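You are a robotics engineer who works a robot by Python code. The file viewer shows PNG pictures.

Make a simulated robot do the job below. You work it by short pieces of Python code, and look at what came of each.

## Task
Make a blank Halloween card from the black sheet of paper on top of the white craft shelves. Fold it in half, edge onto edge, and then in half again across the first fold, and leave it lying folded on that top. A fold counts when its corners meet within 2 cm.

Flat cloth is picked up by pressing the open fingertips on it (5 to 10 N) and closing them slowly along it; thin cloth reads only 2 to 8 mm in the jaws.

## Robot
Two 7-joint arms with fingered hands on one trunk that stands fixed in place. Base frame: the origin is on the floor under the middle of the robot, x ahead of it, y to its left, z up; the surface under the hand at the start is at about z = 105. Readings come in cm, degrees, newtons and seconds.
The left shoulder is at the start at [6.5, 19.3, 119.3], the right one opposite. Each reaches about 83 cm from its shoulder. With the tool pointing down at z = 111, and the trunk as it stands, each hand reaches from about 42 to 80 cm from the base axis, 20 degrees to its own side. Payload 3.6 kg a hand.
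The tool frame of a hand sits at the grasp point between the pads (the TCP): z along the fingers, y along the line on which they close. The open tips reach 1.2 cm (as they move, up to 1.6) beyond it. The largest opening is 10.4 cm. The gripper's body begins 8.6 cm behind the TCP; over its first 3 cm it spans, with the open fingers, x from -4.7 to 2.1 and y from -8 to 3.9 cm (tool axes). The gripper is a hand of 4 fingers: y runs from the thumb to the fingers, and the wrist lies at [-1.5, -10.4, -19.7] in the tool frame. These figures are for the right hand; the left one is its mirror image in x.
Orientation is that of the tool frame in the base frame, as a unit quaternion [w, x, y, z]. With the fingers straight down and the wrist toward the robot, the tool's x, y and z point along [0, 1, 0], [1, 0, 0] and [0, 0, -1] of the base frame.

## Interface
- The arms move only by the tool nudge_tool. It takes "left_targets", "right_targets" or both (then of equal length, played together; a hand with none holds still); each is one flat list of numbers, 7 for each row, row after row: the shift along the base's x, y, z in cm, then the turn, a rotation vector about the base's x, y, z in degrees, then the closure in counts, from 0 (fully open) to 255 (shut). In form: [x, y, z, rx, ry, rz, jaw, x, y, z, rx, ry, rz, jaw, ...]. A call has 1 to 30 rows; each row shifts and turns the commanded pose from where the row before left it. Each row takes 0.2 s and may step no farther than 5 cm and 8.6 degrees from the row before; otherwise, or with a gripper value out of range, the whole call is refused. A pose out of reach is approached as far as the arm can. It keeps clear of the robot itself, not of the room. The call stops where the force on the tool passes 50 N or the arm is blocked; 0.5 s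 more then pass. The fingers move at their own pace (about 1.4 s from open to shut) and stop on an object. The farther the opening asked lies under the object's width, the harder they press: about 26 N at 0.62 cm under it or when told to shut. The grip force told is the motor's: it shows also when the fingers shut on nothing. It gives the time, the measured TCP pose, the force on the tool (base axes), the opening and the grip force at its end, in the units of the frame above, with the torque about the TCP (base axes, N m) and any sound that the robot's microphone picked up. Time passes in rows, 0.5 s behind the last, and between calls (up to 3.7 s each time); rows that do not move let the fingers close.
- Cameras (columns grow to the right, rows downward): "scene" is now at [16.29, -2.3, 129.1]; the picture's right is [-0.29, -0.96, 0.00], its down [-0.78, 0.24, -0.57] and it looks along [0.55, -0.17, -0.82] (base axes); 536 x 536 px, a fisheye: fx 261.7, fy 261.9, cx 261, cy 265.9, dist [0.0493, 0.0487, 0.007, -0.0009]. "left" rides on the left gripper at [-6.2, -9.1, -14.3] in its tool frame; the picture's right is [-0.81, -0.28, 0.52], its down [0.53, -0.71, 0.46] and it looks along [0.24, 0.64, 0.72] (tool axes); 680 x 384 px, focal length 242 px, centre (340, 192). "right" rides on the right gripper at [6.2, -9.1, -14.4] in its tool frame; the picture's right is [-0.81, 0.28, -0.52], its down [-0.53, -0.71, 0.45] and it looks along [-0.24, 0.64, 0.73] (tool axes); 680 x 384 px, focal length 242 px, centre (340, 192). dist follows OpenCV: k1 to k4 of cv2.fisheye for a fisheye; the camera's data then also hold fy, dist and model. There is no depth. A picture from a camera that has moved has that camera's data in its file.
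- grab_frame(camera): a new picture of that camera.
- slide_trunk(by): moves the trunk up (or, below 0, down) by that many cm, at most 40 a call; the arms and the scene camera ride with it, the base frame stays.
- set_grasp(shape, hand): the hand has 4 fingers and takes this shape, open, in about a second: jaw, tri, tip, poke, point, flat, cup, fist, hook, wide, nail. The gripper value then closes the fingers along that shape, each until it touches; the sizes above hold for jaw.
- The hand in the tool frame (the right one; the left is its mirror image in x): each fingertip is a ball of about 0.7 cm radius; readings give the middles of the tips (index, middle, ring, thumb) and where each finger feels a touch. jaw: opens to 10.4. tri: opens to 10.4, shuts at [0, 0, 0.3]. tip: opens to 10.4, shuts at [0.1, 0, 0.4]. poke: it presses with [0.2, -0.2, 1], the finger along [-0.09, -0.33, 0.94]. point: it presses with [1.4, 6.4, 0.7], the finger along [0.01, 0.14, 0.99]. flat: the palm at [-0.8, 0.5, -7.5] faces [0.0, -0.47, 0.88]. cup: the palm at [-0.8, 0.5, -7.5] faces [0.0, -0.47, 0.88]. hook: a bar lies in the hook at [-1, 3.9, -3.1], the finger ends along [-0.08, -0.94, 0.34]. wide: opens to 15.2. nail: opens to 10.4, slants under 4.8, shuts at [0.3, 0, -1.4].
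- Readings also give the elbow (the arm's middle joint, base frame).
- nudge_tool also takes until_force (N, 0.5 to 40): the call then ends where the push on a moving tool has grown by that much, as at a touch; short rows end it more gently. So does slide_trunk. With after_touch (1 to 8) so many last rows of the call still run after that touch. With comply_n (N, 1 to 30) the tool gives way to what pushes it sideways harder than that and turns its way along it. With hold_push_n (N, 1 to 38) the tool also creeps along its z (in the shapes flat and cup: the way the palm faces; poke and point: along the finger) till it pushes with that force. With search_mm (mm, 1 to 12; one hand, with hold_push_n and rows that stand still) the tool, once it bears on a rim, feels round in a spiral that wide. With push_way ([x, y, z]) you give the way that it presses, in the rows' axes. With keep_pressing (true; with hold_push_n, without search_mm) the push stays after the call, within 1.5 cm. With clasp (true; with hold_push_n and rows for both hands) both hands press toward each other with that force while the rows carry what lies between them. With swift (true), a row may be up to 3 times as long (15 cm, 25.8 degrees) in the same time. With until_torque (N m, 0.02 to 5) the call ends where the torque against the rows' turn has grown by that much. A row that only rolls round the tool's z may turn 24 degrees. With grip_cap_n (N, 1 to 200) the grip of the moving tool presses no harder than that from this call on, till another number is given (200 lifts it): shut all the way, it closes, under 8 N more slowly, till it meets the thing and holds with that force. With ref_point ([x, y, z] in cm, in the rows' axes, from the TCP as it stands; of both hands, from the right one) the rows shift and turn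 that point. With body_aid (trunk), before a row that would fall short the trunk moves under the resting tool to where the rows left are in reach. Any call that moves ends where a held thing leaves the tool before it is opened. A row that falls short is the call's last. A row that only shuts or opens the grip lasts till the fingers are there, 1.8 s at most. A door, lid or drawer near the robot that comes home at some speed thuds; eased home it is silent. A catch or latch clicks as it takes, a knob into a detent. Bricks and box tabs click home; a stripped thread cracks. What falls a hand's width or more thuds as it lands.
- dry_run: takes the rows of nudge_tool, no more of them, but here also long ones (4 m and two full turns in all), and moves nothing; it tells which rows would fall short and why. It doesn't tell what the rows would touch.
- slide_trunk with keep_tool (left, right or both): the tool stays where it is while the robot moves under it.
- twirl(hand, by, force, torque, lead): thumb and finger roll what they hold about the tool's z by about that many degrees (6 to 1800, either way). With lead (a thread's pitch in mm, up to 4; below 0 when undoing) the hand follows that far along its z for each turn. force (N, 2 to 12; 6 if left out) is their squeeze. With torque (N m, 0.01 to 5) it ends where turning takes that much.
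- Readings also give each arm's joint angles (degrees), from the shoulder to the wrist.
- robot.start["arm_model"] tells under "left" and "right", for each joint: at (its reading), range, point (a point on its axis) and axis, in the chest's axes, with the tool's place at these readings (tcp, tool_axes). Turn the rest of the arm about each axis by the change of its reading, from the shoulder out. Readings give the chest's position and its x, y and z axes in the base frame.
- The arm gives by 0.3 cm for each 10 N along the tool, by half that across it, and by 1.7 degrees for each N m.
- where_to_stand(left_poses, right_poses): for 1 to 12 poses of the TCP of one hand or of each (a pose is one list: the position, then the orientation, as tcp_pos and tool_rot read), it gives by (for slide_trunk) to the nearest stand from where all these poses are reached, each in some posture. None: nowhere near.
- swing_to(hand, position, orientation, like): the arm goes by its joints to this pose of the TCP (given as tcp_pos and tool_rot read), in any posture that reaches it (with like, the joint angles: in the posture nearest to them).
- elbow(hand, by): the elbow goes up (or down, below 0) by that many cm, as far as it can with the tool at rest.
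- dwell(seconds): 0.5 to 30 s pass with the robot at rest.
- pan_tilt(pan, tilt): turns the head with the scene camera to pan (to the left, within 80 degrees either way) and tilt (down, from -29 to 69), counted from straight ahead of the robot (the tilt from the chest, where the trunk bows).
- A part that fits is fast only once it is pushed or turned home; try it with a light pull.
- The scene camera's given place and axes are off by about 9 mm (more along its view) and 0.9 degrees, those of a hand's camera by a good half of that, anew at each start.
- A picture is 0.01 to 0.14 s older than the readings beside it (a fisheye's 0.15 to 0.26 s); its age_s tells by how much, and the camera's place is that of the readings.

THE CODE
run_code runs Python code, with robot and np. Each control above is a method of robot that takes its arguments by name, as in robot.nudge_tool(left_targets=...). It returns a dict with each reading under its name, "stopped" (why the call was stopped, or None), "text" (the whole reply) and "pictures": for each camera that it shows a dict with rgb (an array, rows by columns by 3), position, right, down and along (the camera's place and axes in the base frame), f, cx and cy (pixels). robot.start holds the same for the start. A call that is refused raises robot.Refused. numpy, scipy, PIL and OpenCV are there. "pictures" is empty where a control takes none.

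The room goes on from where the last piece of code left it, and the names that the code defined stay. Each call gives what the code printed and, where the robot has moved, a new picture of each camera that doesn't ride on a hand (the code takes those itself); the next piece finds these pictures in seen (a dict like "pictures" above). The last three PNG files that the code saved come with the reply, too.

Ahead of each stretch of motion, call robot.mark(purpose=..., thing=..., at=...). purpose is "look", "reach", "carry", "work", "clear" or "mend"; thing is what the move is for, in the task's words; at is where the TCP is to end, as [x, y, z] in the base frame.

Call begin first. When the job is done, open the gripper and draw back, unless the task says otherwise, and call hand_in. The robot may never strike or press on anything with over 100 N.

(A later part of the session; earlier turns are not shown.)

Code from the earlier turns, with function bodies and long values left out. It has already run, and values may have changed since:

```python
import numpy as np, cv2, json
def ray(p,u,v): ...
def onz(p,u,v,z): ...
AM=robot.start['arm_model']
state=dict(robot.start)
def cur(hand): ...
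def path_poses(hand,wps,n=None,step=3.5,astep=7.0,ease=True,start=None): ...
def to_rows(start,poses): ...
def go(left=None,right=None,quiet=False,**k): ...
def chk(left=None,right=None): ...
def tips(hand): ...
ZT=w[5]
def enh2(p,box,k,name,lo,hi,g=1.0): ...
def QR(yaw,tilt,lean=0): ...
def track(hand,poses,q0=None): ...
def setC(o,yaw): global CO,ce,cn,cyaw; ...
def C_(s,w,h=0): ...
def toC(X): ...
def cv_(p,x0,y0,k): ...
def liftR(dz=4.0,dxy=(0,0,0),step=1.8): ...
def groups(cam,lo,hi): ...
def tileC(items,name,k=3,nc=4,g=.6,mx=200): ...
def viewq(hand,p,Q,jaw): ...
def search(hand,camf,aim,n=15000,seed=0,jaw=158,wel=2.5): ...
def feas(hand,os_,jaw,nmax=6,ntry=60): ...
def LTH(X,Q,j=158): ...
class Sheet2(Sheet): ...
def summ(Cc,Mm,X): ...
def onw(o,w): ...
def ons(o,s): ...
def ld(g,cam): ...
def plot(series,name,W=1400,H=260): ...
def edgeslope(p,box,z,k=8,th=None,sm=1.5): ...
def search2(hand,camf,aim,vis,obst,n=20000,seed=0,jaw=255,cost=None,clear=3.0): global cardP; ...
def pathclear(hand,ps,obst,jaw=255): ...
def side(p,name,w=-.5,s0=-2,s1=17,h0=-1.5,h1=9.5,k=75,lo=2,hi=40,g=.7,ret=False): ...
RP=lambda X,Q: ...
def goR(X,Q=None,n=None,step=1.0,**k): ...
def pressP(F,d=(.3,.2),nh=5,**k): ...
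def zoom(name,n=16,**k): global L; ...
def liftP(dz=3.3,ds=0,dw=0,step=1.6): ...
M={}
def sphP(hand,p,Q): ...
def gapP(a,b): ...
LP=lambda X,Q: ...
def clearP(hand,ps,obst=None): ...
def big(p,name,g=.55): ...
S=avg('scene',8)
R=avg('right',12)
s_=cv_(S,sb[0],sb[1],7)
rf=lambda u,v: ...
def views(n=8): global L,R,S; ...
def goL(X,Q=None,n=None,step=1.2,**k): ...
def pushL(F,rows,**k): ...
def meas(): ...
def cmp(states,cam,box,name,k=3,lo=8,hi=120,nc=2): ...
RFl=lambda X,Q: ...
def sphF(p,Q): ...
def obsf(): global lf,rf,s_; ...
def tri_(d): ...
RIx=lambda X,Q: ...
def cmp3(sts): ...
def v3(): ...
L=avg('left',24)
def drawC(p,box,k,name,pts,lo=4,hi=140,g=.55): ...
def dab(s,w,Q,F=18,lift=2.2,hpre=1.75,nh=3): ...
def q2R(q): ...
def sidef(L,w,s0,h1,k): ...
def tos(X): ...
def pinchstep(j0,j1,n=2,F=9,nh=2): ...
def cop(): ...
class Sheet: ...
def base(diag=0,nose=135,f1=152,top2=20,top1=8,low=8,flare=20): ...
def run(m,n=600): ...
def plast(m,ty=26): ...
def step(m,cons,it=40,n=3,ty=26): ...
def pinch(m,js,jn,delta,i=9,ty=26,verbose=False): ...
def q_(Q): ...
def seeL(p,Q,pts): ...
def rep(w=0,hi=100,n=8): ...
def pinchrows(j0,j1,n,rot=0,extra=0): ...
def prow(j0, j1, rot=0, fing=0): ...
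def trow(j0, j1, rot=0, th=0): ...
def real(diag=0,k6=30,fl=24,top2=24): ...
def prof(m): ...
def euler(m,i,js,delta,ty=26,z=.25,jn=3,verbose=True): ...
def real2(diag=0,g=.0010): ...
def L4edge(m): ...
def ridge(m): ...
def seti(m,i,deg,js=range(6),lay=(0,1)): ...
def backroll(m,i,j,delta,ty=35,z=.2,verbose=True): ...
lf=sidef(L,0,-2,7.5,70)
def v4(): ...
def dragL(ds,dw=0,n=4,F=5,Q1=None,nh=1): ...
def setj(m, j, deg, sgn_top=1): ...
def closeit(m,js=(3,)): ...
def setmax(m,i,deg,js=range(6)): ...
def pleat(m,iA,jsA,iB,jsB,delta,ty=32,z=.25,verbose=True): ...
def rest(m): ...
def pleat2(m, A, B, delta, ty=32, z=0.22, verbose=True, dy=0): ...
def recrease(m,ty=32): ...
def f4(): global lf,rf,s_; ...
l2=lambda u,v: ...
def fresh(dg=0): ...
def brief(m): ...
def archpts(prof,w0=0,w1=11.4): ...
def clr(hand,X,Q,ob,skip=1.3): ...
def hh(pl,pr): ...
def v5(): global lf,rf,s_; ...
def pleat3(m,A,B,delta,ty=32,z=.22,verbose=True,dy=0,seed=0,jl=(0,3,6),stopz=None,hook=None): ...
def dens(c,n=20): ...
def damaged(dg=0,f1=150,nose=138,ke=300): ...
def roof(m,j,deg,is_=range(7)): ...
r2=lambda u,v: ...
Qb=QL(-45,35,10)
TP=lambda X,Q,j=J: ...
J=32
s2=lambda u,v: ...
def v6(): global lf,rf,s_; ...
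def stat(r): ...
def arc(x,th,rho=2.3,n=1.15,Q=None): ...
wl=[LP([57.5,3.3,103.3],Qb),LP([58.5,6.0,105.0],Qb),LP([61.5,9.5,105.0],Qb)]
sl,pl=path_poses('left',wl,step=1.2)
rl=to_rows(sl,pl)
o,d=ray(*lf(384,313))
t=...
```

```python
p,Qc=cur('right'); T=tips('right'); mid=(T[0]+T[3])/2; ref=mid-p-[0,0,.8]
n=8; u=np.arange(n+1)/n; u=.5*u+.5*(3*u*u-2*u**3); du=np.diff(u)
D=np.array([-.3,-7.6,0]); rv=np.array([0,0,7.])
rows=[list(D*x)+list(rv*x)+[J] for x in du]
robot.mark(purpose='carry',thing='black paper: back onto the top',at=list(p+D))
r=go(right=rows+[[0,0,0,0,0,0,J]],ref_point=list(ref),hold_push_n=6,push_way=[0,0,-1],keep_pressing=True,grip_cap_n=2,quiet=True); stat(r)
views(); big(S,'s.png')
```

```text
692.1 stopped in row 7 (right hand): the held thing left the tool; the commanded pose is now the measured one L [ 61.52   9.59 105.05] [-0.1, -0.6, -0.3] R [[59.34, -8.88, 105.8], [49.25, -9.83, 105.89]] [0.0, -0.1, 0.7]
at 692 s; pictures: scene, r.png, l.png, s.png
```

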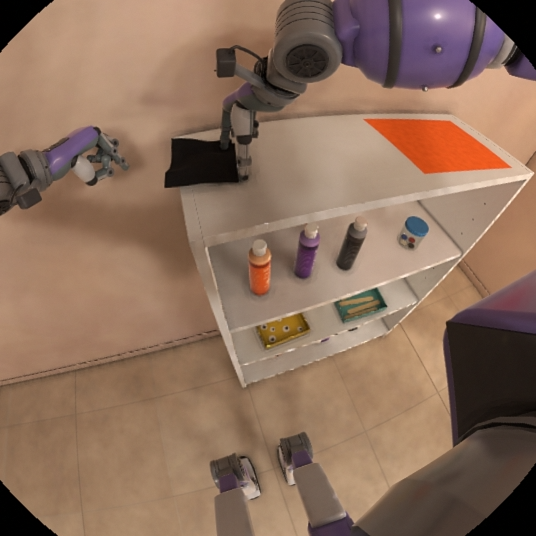

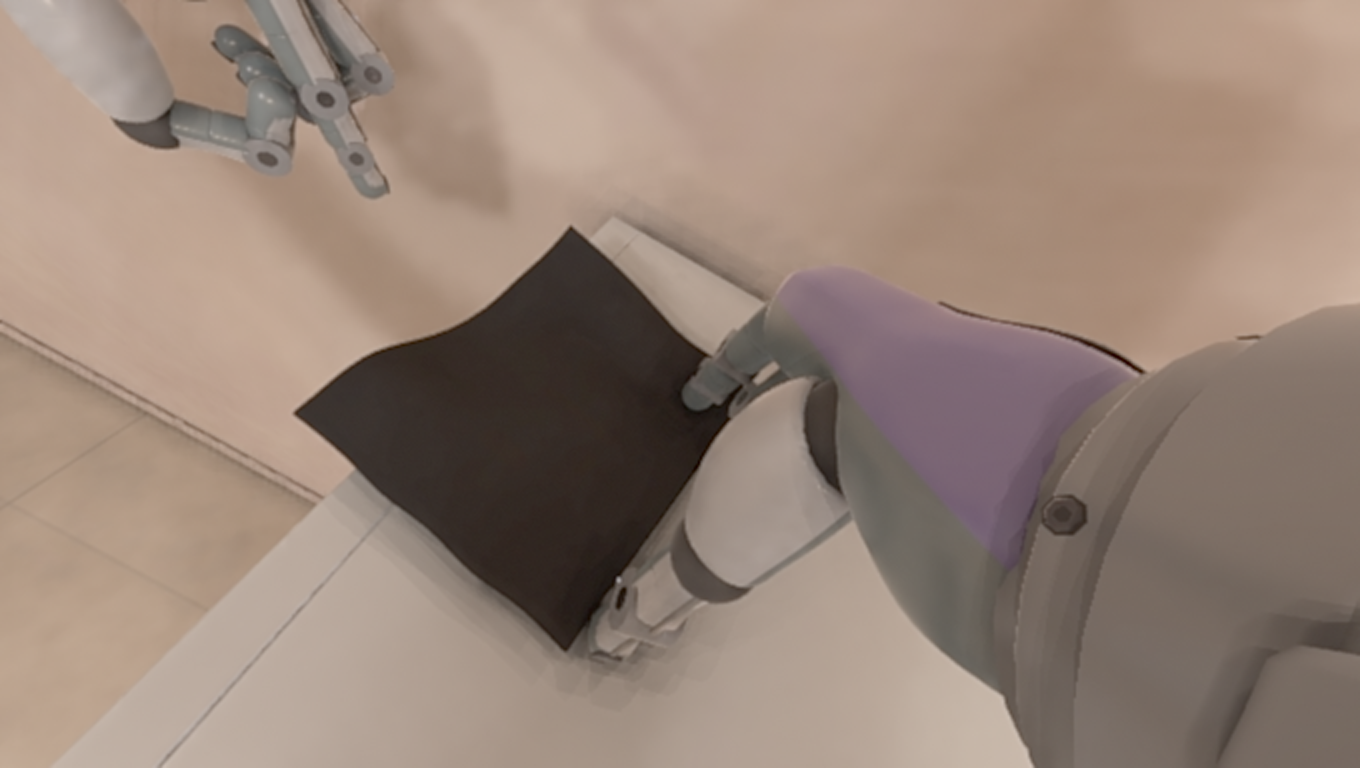

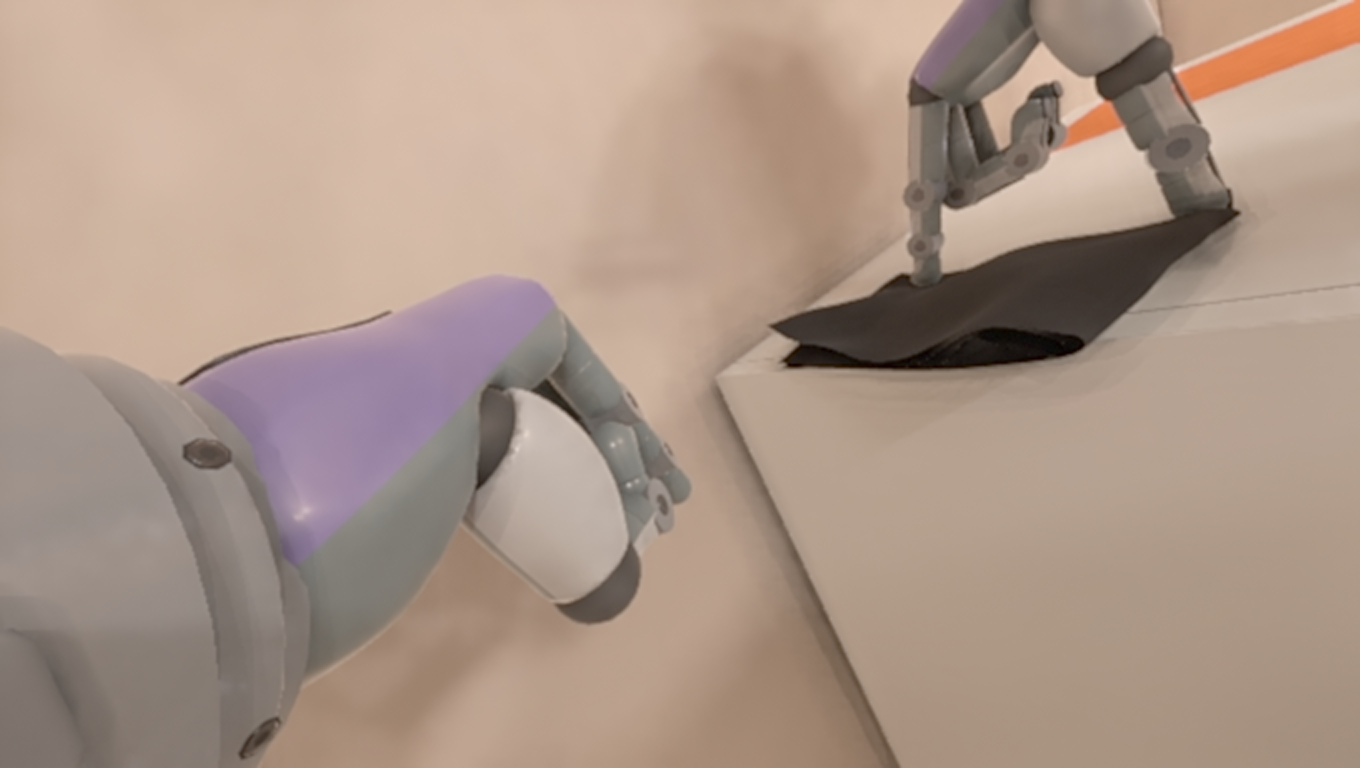

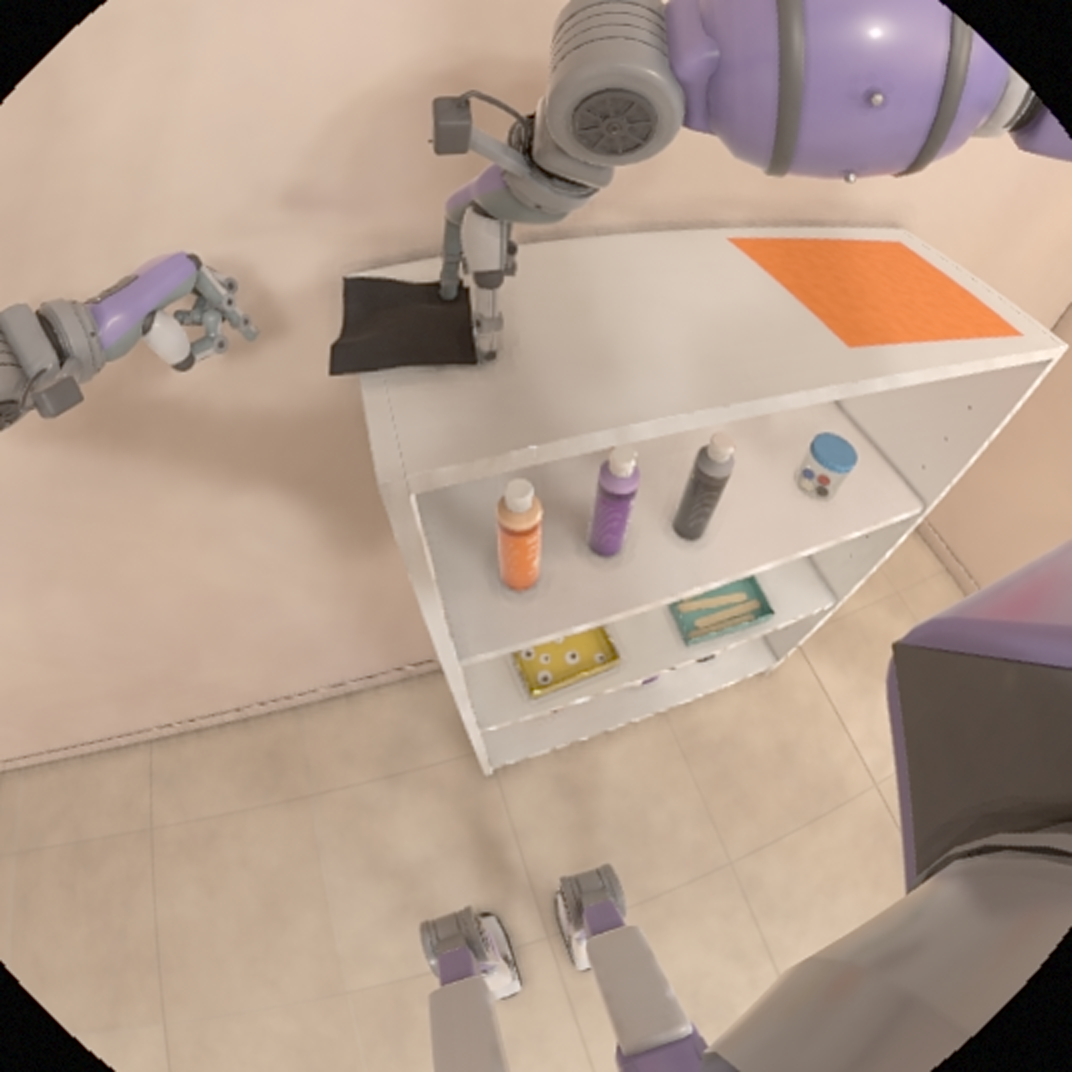

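```python
p,Qc=cur('right'); J=0
wr=[(p+[0,0,3],Qc,0),(p+[.8,2.0,7.5],QR(-3,0,12),0)]
sr,pr=path_poses('right',wr,step=1.6); rr=to_rows(sr,pr)
robot.mark(purpose='clear',thing='black paper',at=list(wr[-1][0]))
r=go(right=rr,quiet=True); stat(r)
def v7():
    global s_,lf,rf
    views(8); enh2(S,(145,110,275,210),8,'s.png',6,110,.65); enh2(R,(120,90,420,384),3.2,'r.png',3,90,.6); enh2(L,(360,80,660,220),3.8,'l.png',3,90,.6)
    s_=cv_(S,145,110,8); rf=cv_(R,120,90,3.2); lf=cv_(L,360,80,3.8)
v7()
```

```text
693.9 None L [ 61.52   9.57 105.04] [0.4, -0.3, -0.2] R [[60.96, -7.69, 113.48], [49.28, -7.18, 113.69]] [-0.4, 0.4, 0.8]
at 695 s; pictures: scene, s.png, r.png, l.png
```

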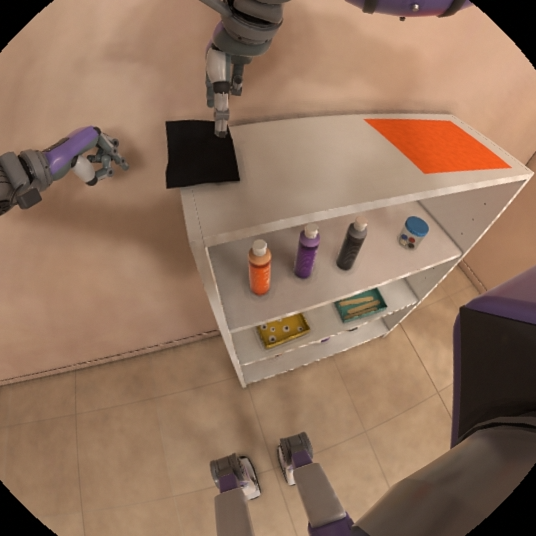

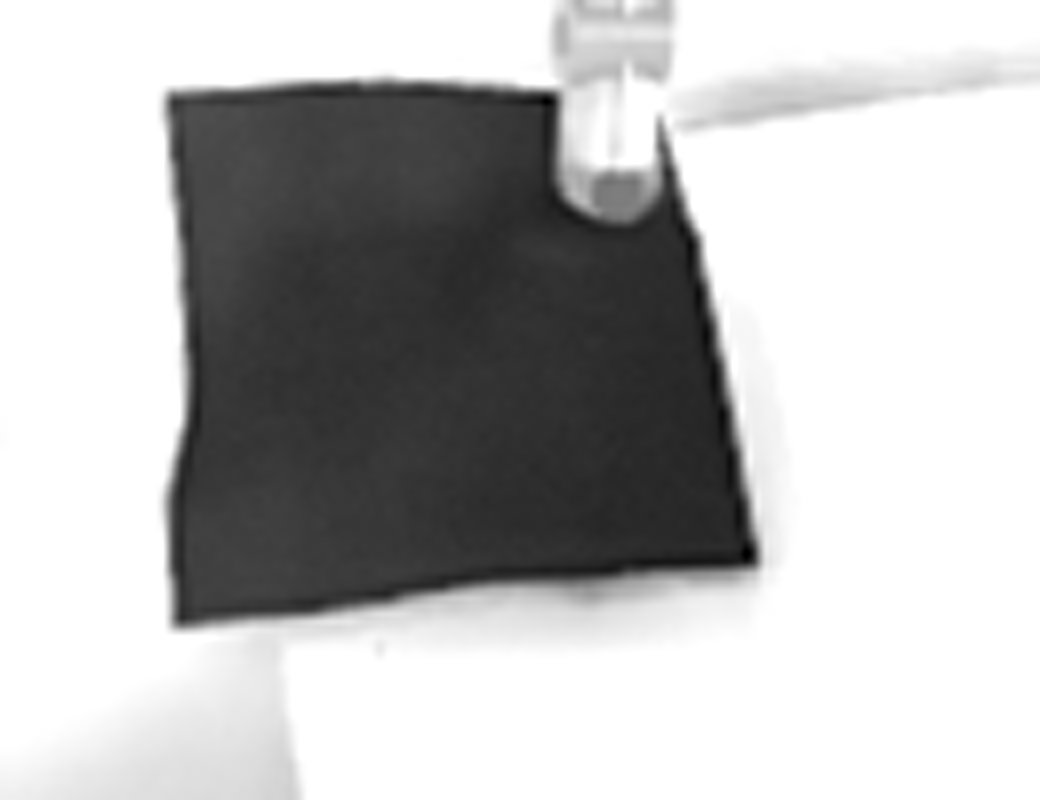

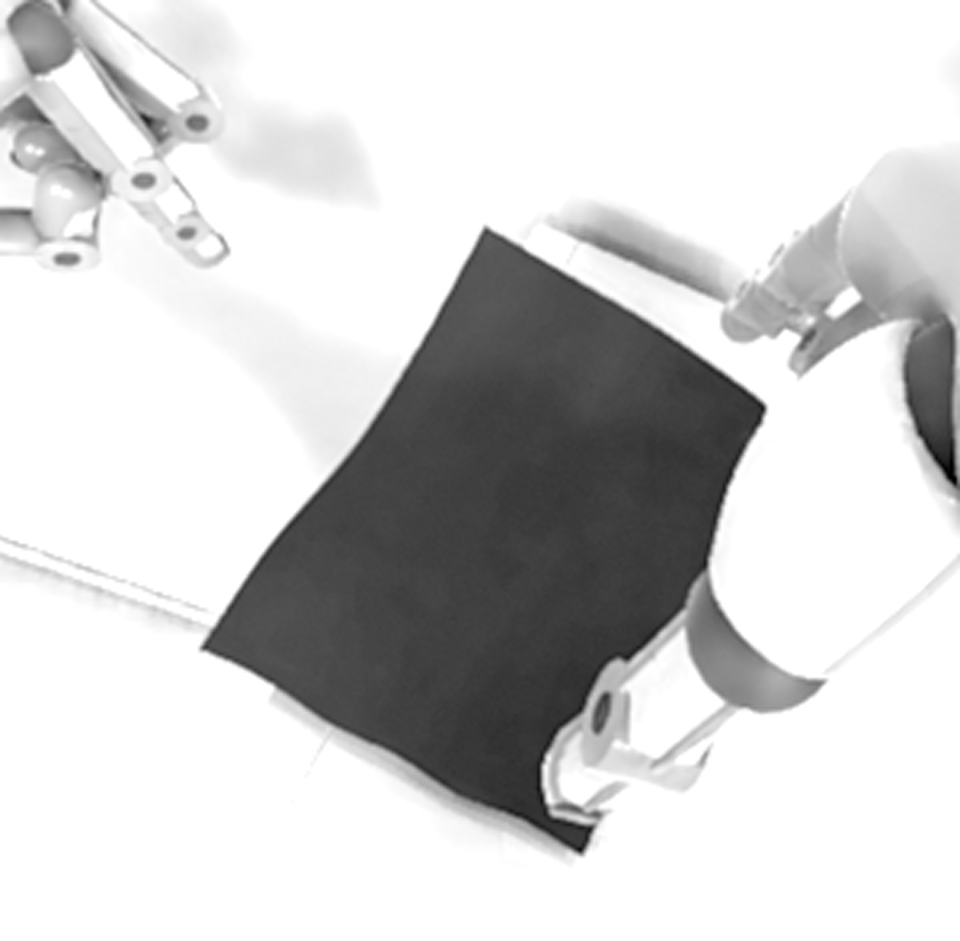

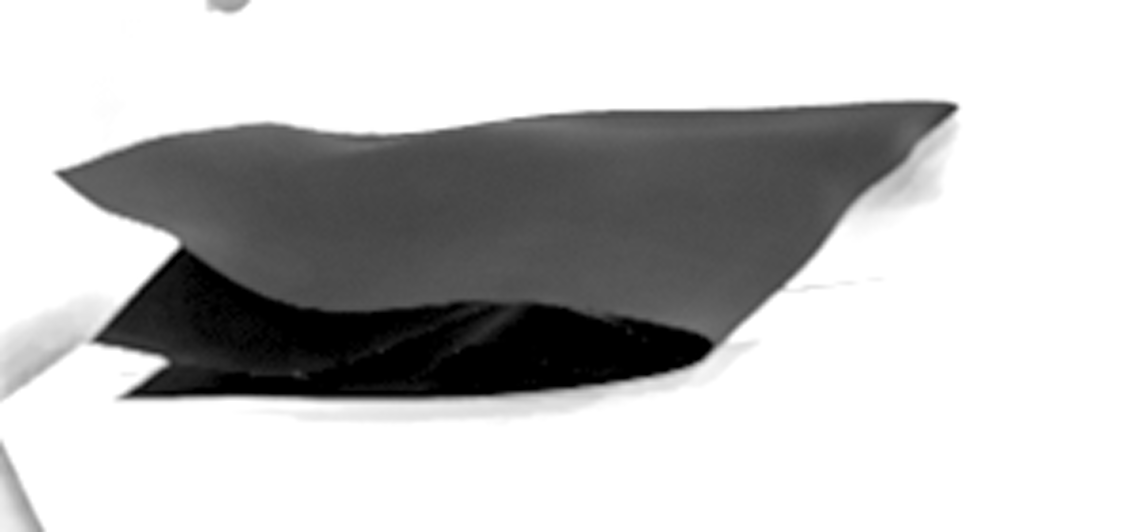

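```python
tri_({'c4':(s_(165,92),rf(486,227),lf(55,172)),'nL':(s_(175,628),rf(201,648),lf(712,347)),'nR':(s_(760,567),rf(583,855),lf(958,105)),'rT':(rf(767,407),lf(275,123))})
for nm,o in (('c23',lf(92,341)),('c1',lf(118,399))):
    oo,d=ray(*o); d=d/np.linalg.norm(d)
    ts=np.arange(15,30,.05); t=ts[np.argmin([abs(np.linalg.norm(oo+d*t-M['nL'])-13.2) for t in ts])]; print(nm,(oo+d*t).round(2))
```

```text
c4 [ 62.08   0.23 111.21] [-0.48  5.37  6.44] [0.06, 0.05, 0.03]
nL [ 50.18   1.93 105.67] [11.42  3.67  0.9 ] [0.06, 0.07, 0.07]
nR [ 48.67  -9.12 105.08] [12.93 14.72  0.31] [0.03, 0.1, 0.09]
rT [ 62.15 -10.07 108.86] [-0.55 15.67  4.09] [0.5, 0.5]
c23 [ 63.21   0.26 106.76]
c1 [ 63.24   0.21 104.98]
at 695 s; pictures: none, as the robot has not moved
```

```python
setC([63.3,.2,ZT],-7.6); print([toC(M[k]).tolist() for k in ('nL','nR','c4','rT')])
for lean in (12,18,24):
  for x in (52,55,58):
    Q=QR(0,0,lean); a=track('right',[TP(C_(7,6.6,2),QR(-7.6,0,lean))[:2],TP([x,-1.1,ZT+.9],Q)[:2]]); 
    pl=arc(x,80); print(lean,x,a[0][1],a[1],hh(arc(x,0,2.8),TP([x,-1.1,ZT+.9],Q)),hh(arc(x+4,0,2.8),TP([x,-1.1,ZT+.9],Q)),hh(arc(x-4,0,2.8),TP([x,-1.1,ZT+.9],Q)))
print(AM['right']['range'])
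```

```text
[[13.24, 0.02, 0.9], [13.26, 11.17, 0.31], [1.22, 0.14, 6.44], [-0.22, 10.33, 4.09]]
12 52 0.0 (array([-39., 147.,  74., 114.,  70., -64.,  93.]), np.float64(0.0)) 1.9 3.4 2.7
12 55 0.0 (array([-53., 147.,  88., 107.,  66., -72.,  83.]), np.float64(0.04)) 1.9 3.4 2.7
12 58 0.0 (array([-55., 147.,  90., 102.,  66., -69.,  78.]), np.float64(0.87)) 1.9 3.4 2.7
18 52 0.0 (array([-31., 146.,  63., 116.,  71., -51.,  98.]), np.float64(0.0)) 1.9 3.6 3.1
18 55 0.0 (array([-35., 147.,  66., 109.,  73., -51.,  92.]), np.float64(0.0)) 1.9 3.6 3.1
18 58 0.0 (array([-45., 147.,  76., 102.,  72., -56.,  84.]), np.float64(0.0)) 1.9 3.6 3.1
24 52 0.0 (array([-34., 142.,  64., 118.,  68., -47., 100.]), np.float64(0.0)) 2.0 3.6 3.5
24 55 0.0 (array([-35., 144.,  64., 110.,  72., -45.,  95.]), np.float64(0.0)) 2.0 3.6 3.5
24 58 0.0 (array([-37., 146.,  65., 103.,  75., -43.,  88.]), np.float64(0.0)) 2.0 3.6 3.5
[[-66.0, 170.0], [-23.0, 147.0], [-147.0, 147.0], [2.0, 144.0], [-164.0, 164.0], [-115.0, 115.0], [-172.0, 172.0]]
at 695 s; pictures: none, as the robot has not moved
```

```python
J=50; Qh=QR(-7.6,0,20)
wr=[TP(C_(8.3,6.7,7.6),Qh,J),TP(C_(8.05,6.7,5.4),Qh,J),TP(C_(7.45,6.6,3.2),Qh,J),TP(C_(7.1,6.6,1.6),Qh,J)]
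sr,pr=path_poses('right',wr,step=1.0,astep=4); rr=to_rows(sr,pr)
for x in rr: x[6]=J
t=chk(right=rr); print(len(rr),t)
if t.startswith('every row'):
    robot.mark(purpose='reach',thing='black paper: hold beside its middle line',at=list(wr[-1][0]))
    r=go(right=rr,quiet=True); stat(r); print([toC(t).tolist() for t in tips('right')]); v7()
```

```text
12 every row is in reach
right fingertips at the last pose, as now bent (base frame): [[61.2, -6.5, 106.7], [54.7, -8.0, 111.0], [54.2, -9.9, 111.3], [49.6, -5.0, 106.8]]
699.7 None L [ 61.53   9.56 105.05] [-0.6, -0.9, -0.2] R [[60.47, -6.41, 106.5], [51.07, -5.06, 106.63]] [-0.7, 0.0, 0.0]
[[1.93, 6.93, 1.73], [7.34, 9.48, 6.31], [7.6, 11.3, 6.62], [11.42, 6.83, 1.85]]
at 700 s; pictures: scene, s.png, r.png, l.png
```

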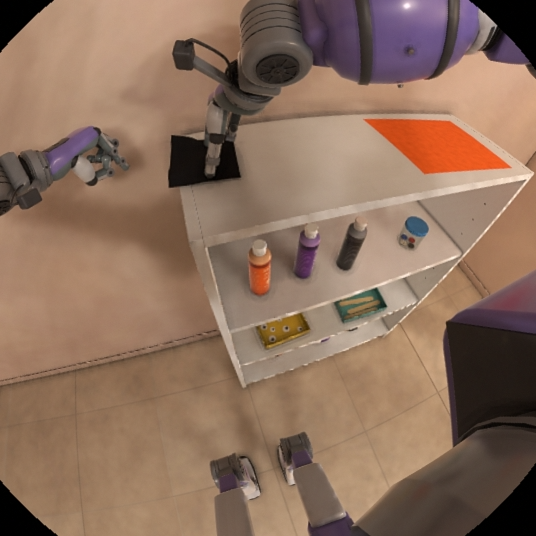

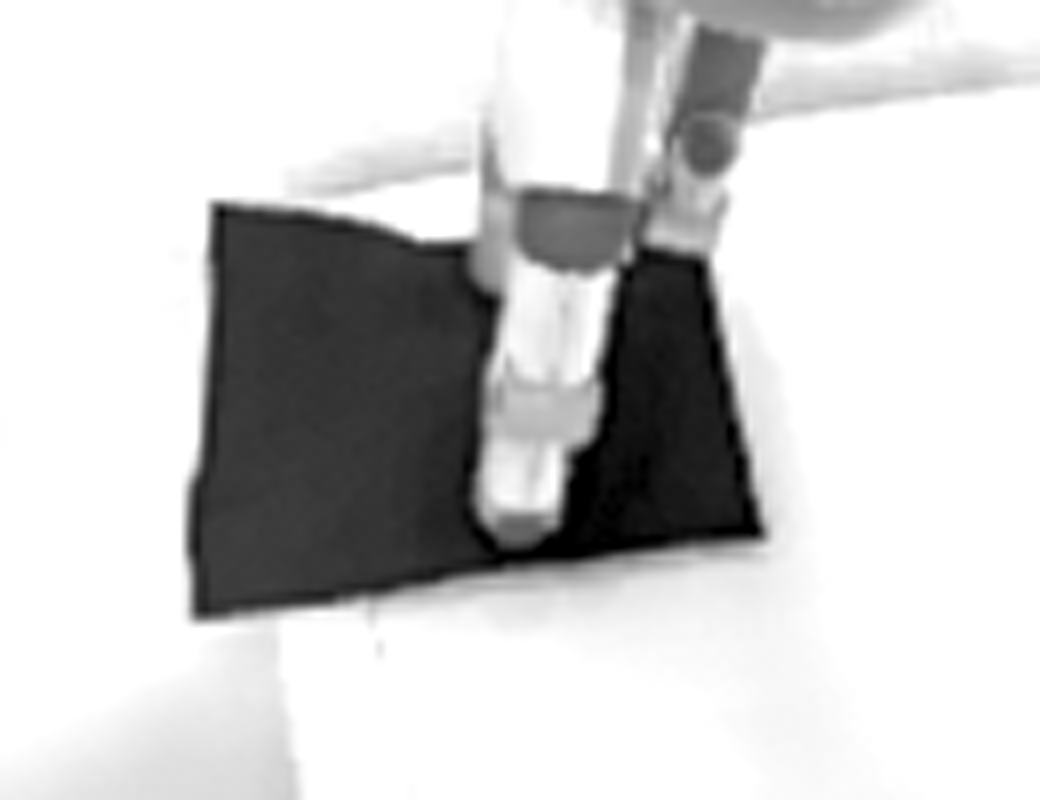

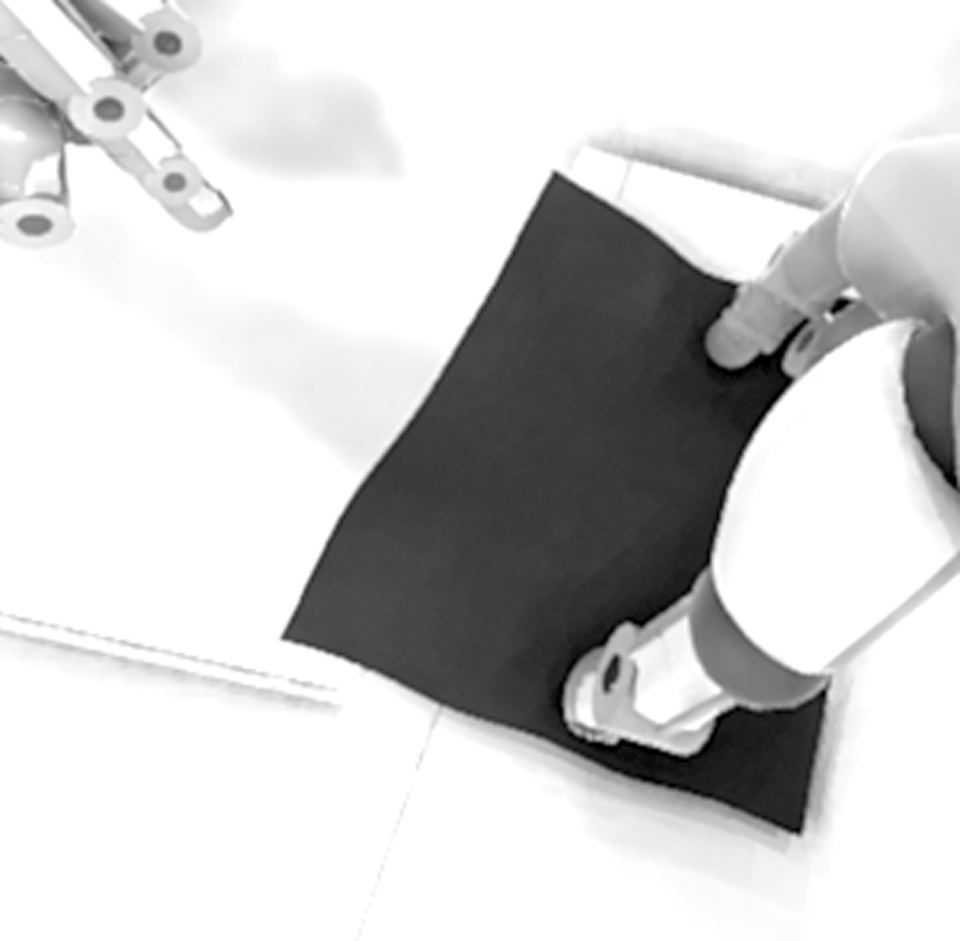

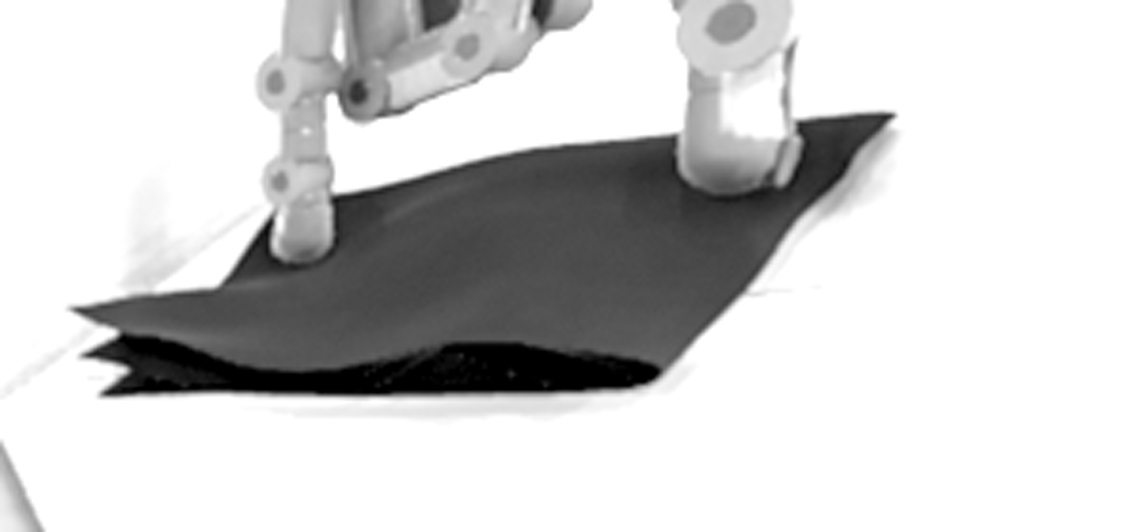

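```python
robot.mark(purpose='work',thing='black paper: hold it shut',at=list(cur('right')[0]-[0,0,.8]))
r=go(right=[[0,0,-.4,0,0,0,J],[0,0,-.25,0,0,0,J],[0,0,-.1,0,0,0,J]]+[[0,0,0,0,0,0,J]]*3,hold_push_n=10,push_way=[0,0,-1],keep_pressing=True,quiet=True)
stat(r); print(state['right_fingertips'],state['right_mean force'],state['right_ft_torque'],state['right_grip_force'],state['right_finger_gap'],[l for l in state['text'].split('\n') if 'touch' in l]); v7()
```

```text
701.0 None L [ 61.46   9.56 105.06] [0.3, -0.1, 0.1] R [[60.52, -6.29, 105.72], [51.21, -5.14, 105.83]] [1.2, -1.2, 10.7]
[[0.1, 5.03, 0.46], [-0.92, -0.36, -4.89], [-2.56, -0.67, -5.64], [0.1, -4.35, 0.33]] [0.44, -1.74, 11.94] [0.03, 0.24, 0.02] 0.5 8.2 ['right_touch: [-, -, -, [-0.42, -4.82, 1.15]]']
at 701 s; pictures: scene, s.png, r.png, l.png
```

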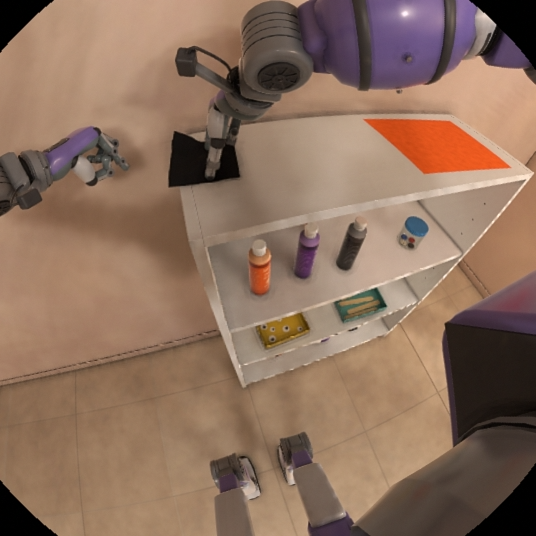

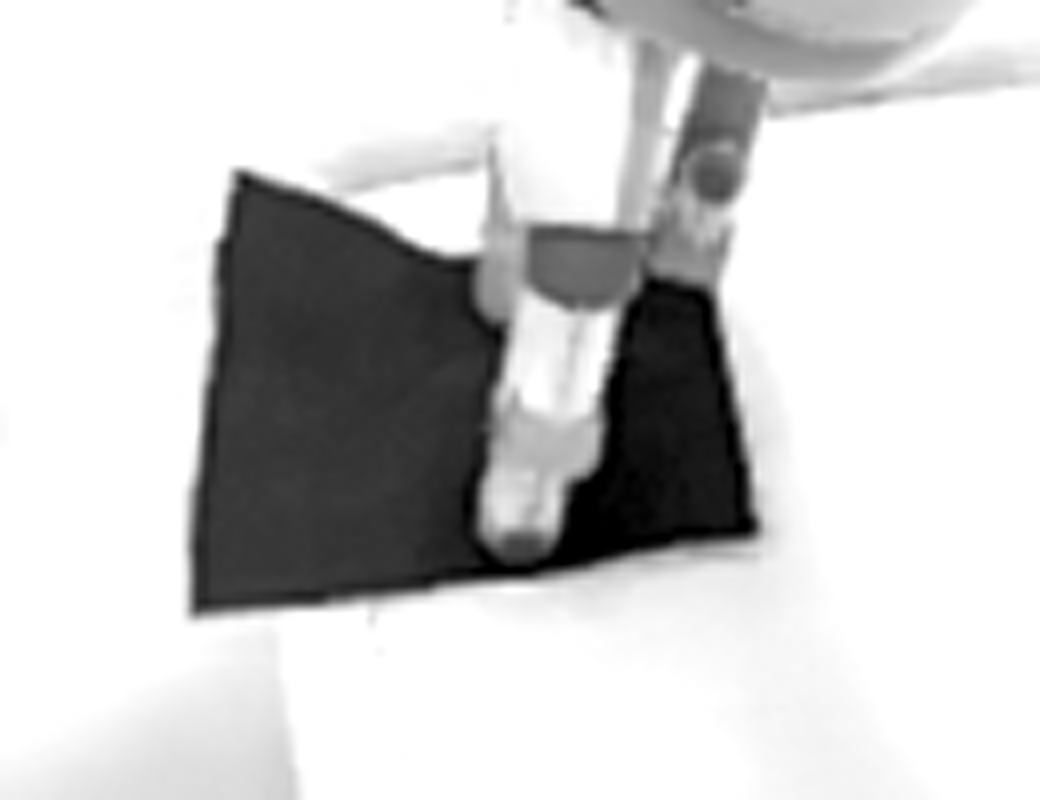

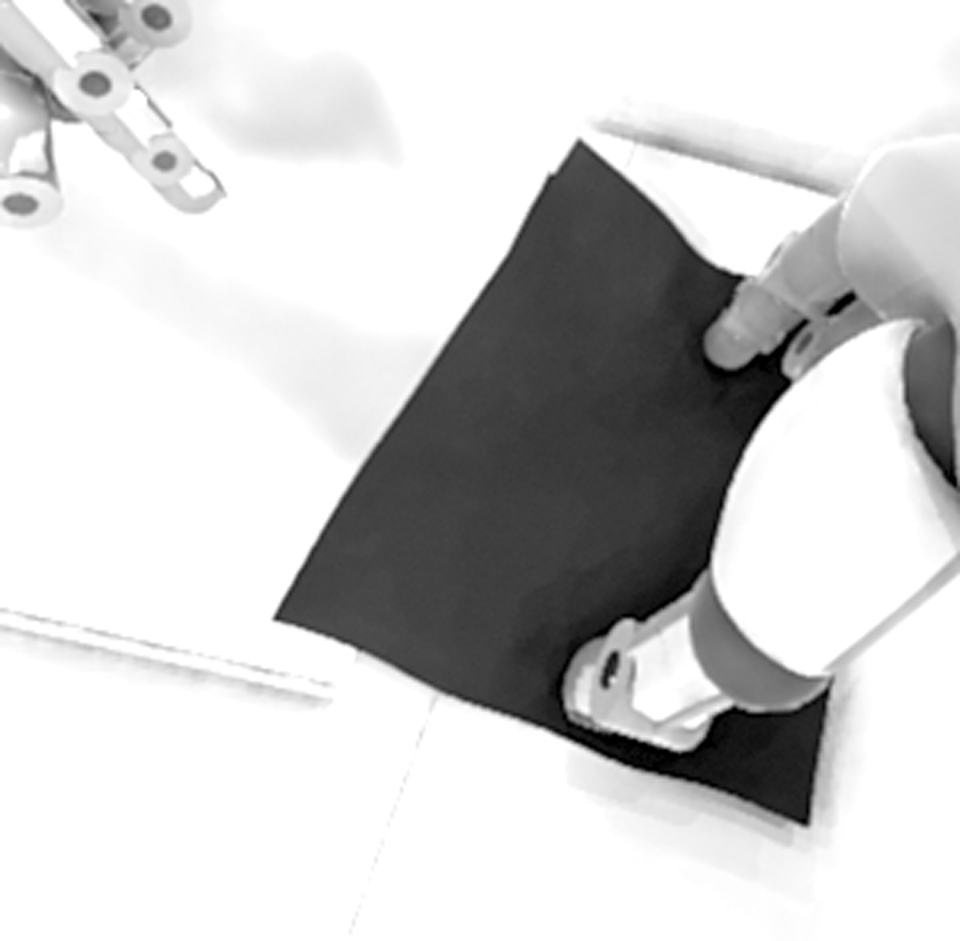

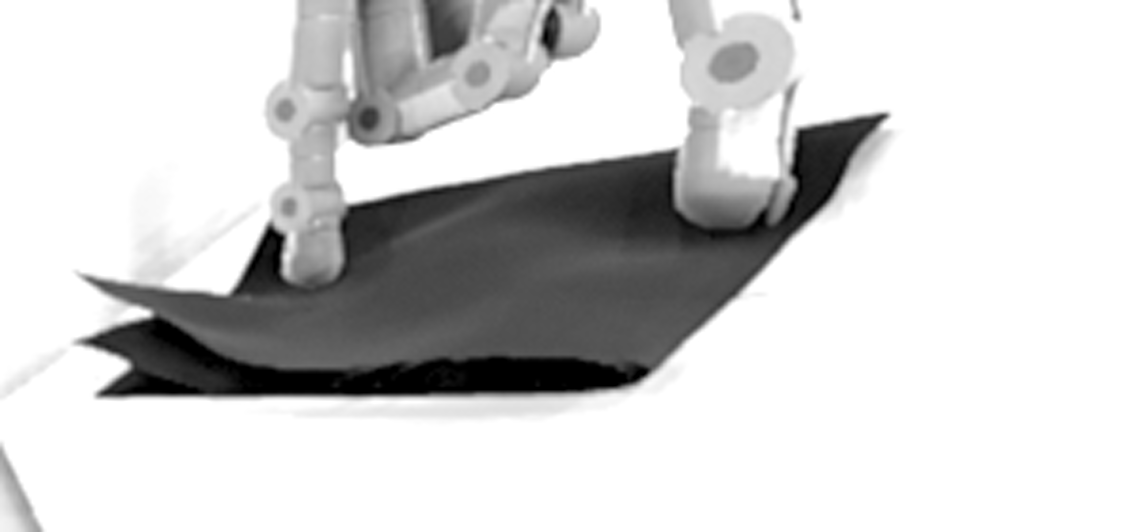

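```python
tri_({'c4':(s_(235,168),rf(579,139),lf(76,272)),'nL':(s_(190,615),rf(273,618),lf(645,375)),'nR':(s_(760,533),rf(809,825),lf(888,115)),'rT':(s_(712,283),lf(268,228))})
for nm,o in (('c23',lf(75,342)),('c1',lf(95,396))):
    oo,d=ray(*o); d=d/np.linalg.norm(d)
    ts=np.arange(15,30,.05); t=ts[np.argmin([abs(np.linalg.norm(oo+d*t-M['nL'])-13.25) for t in ts])]; M[nm]=oo+d*t; print(nm,M[nm].round(2),toC(M[nm]))
print([toC(t).tolist() for t in tips('right')[[0,3]]])
```

```text
c4 [ 63.76  -0.79 108.47] [-0.58  0.92  3.7 ] [0.06, 0.05, 0.07]
nL [ 51.08   1.71 105.26] [12.31  0.12  0.48] [0.07, 0.06, 0.02]
nR [ 49.65  -9.39 105.16] [12.26 11.31  0.39] [0.03, 0.04, 0.03]
rT [ 64.25 -11.48 104.37] [-2.48 11.45 -0.4 ] [1.37, 1.37]
c23 [ 64.14  -0.12 106.69] [-0.87  0.21  1.91]
c1 [ 64.2   -0.05 105.03] [-0.93  0.13  0.26]
[[1.9, 6.8, 0.95], [11.28, 6.89, 1.06]]
at 701 s; pictures: none, as the robot has not moved
```

```python
p,Qc=cur('right'); X0=C_(5.7,5.72,0); ref=X0-p
n=6; u=np.arange(n+1)/n; u=.5*u+.5*(3*u*u-2*u**3); du=np.diff(u)
D=np.array([55.5,-.15,ZT])-X0; rv=np.array([0,.6,7.6]); print(D)
rows=[list(D*x)+list(rv*x)+[J] for x in du]
robot.mark(purpose='mend',thing='black paper: middle line onto the side edge',at=list(p+D))
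r=go(right=rows+[[0,0,0,0,0,0,J]]*3,ref_point=list(ref),hold_push_n=12,push_way=[0,0,-1],keep_pressing=True,quiet=True); stat(r)
print(state['right_fingertips'],state['right_mean force'],state['right_ft_torque'],state['right_grip_force'],state['right_joint angles'])
def v6():
    global s_,lf,rf
    views(8); enh2(S,(125,110,245,220),8,'s.png',6,110,.65); enh2(R,(120,90,420,384),3.2,'r.png',3,90,.6); enh2(L,(280,100,620,354),3.4,'l.png',3,90,.6)
    s_=cv_(S,125,110,8); rf=cv_(R,120,90,3.2); lf=cv_(L,280,100,3.4)
v6()
```

```text
[-1.39  4.57  0.  ]
703.0 None L [ 61.47   9.52 105.09] [-0.4, 0.1, -0.3] R [[59.37, -1.55, 105.83], [49.99, -1.61, 106.01]] [1.7, -3.3, 12.7]
[[-0.07, 4.98, 0.38], [-0.92, -0.36, -4.89], [-2.49, -0.75, -5.57], [-0.05, -4.4, 0.27]] [1.37, -3.49, 11.85] [-0.04, 0.36, 0.15] 1.1 [-32.1, 146.6, 61.1, 110.4, 74.1, -46.0, 94.0]
at 703 s; pictures: scene, s.png, r.png, l.png
```

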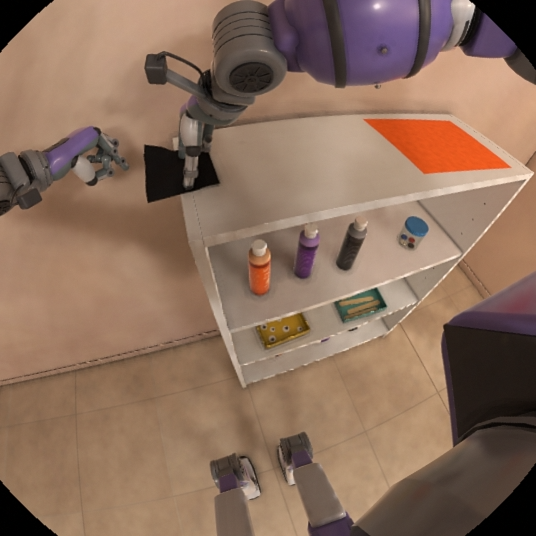

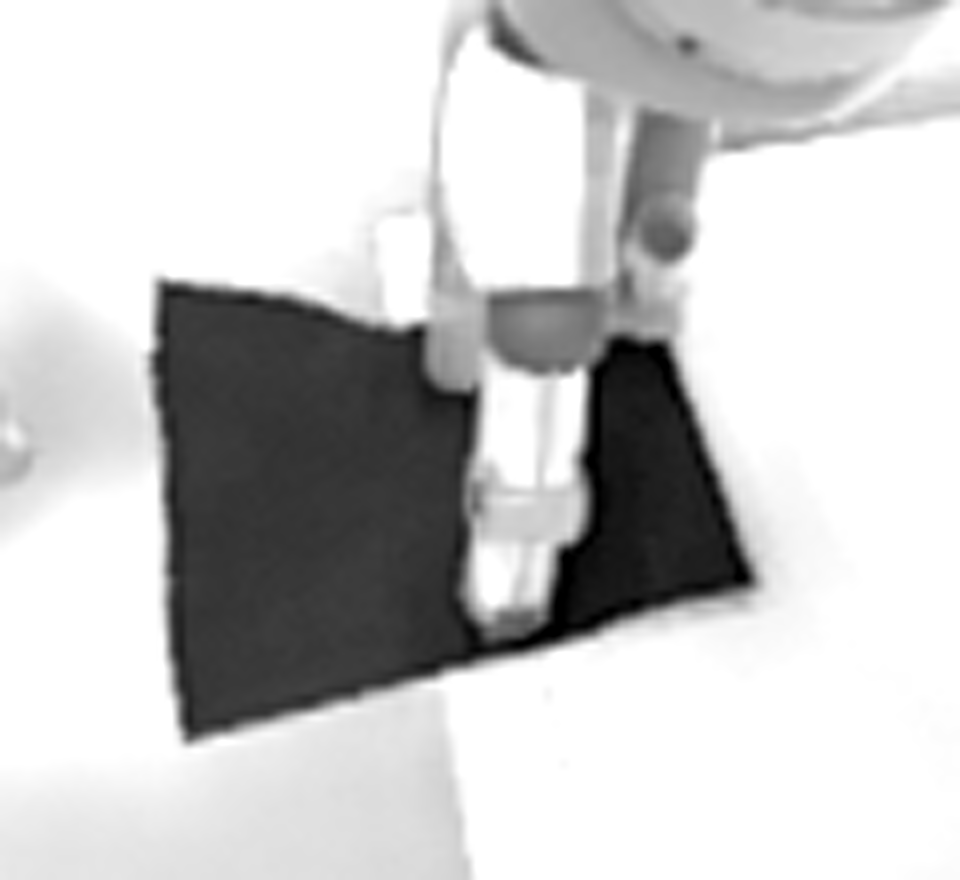

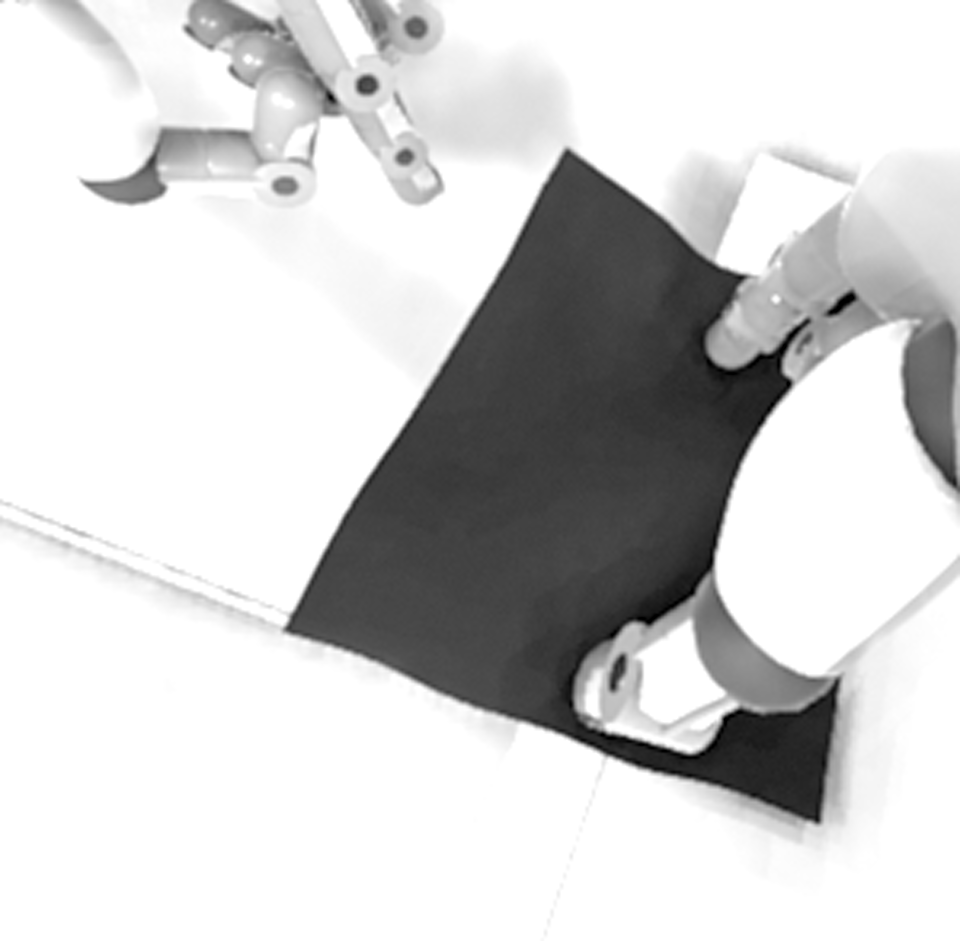

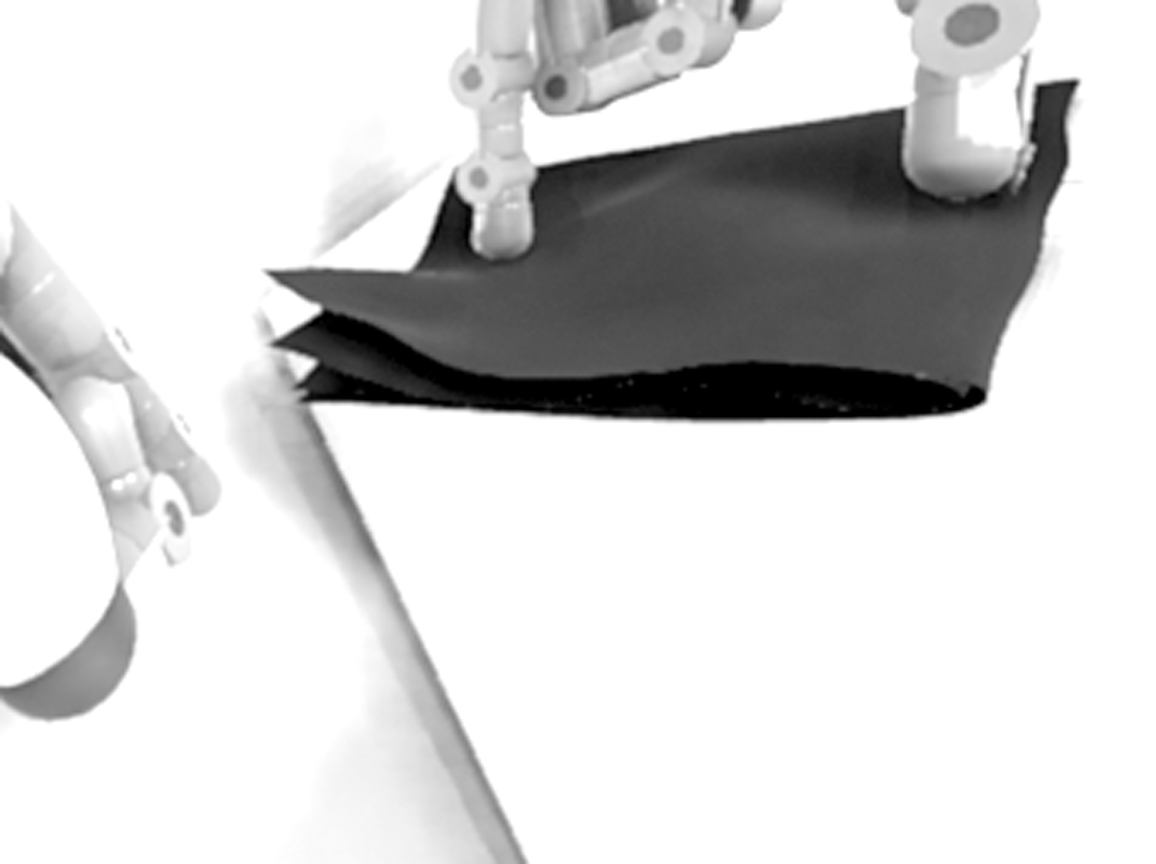

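```python
tri_({'c4':(s_(157,278),rf(567,148),lf(264,270)),'nL':(s_(186,743),rf(285,630),lf(985,398)),'nR':(s_(757,583),rf(821,823),lf(1078,81))})
for nm,o in (('c23',lf(272,344)),('c1',lf(296,400))):
    oo,d=ray(*o); d=d/np.linalg.norm(d)
    ts=np.arange(15,30,.05); t=ts[np.argmin([abs(np.linalg.norm(oo+d*t-M['nL'])-13.25) for t in ts])]; M[nm]=oo+d*t; print(nm,M[nm].round(2))
print('edge',[onz(*o,ZT).round(2).tolist() for o in (rf(517,727),rf(716,262),rf(760,153))],'seam',[onz(*o,ZT).round(2).tolist() for o in (rf(606,757),rf(545,930))])
```

```text
c4 [ 61.81   4.8  108.05] [ 2.08 -4.36  3.28] [0.06, 0.03, 0.05]
nL [ 48.87   5.09 104.93] [14.94 -2.94  0.16] [0.05, 0.06, 0.05]
nR [ 49.12  -6.13 105.16] [13.22  8.15  0.39] [0.03, 0.09, 0.07]
c23 [ 62.06   5.37 106.21]
c1 [ 62.11   5.42 104.55]
edge [[48.75, 0.1, 104.77], [62.91, -0.01, 104.77], [68.96, 0.04, 104.77]] seam [[48.83, -1.77, 104.77], [45.97, -1.74, 104.77]]
at 703 s; pictures: none, as the robot has not moved
```

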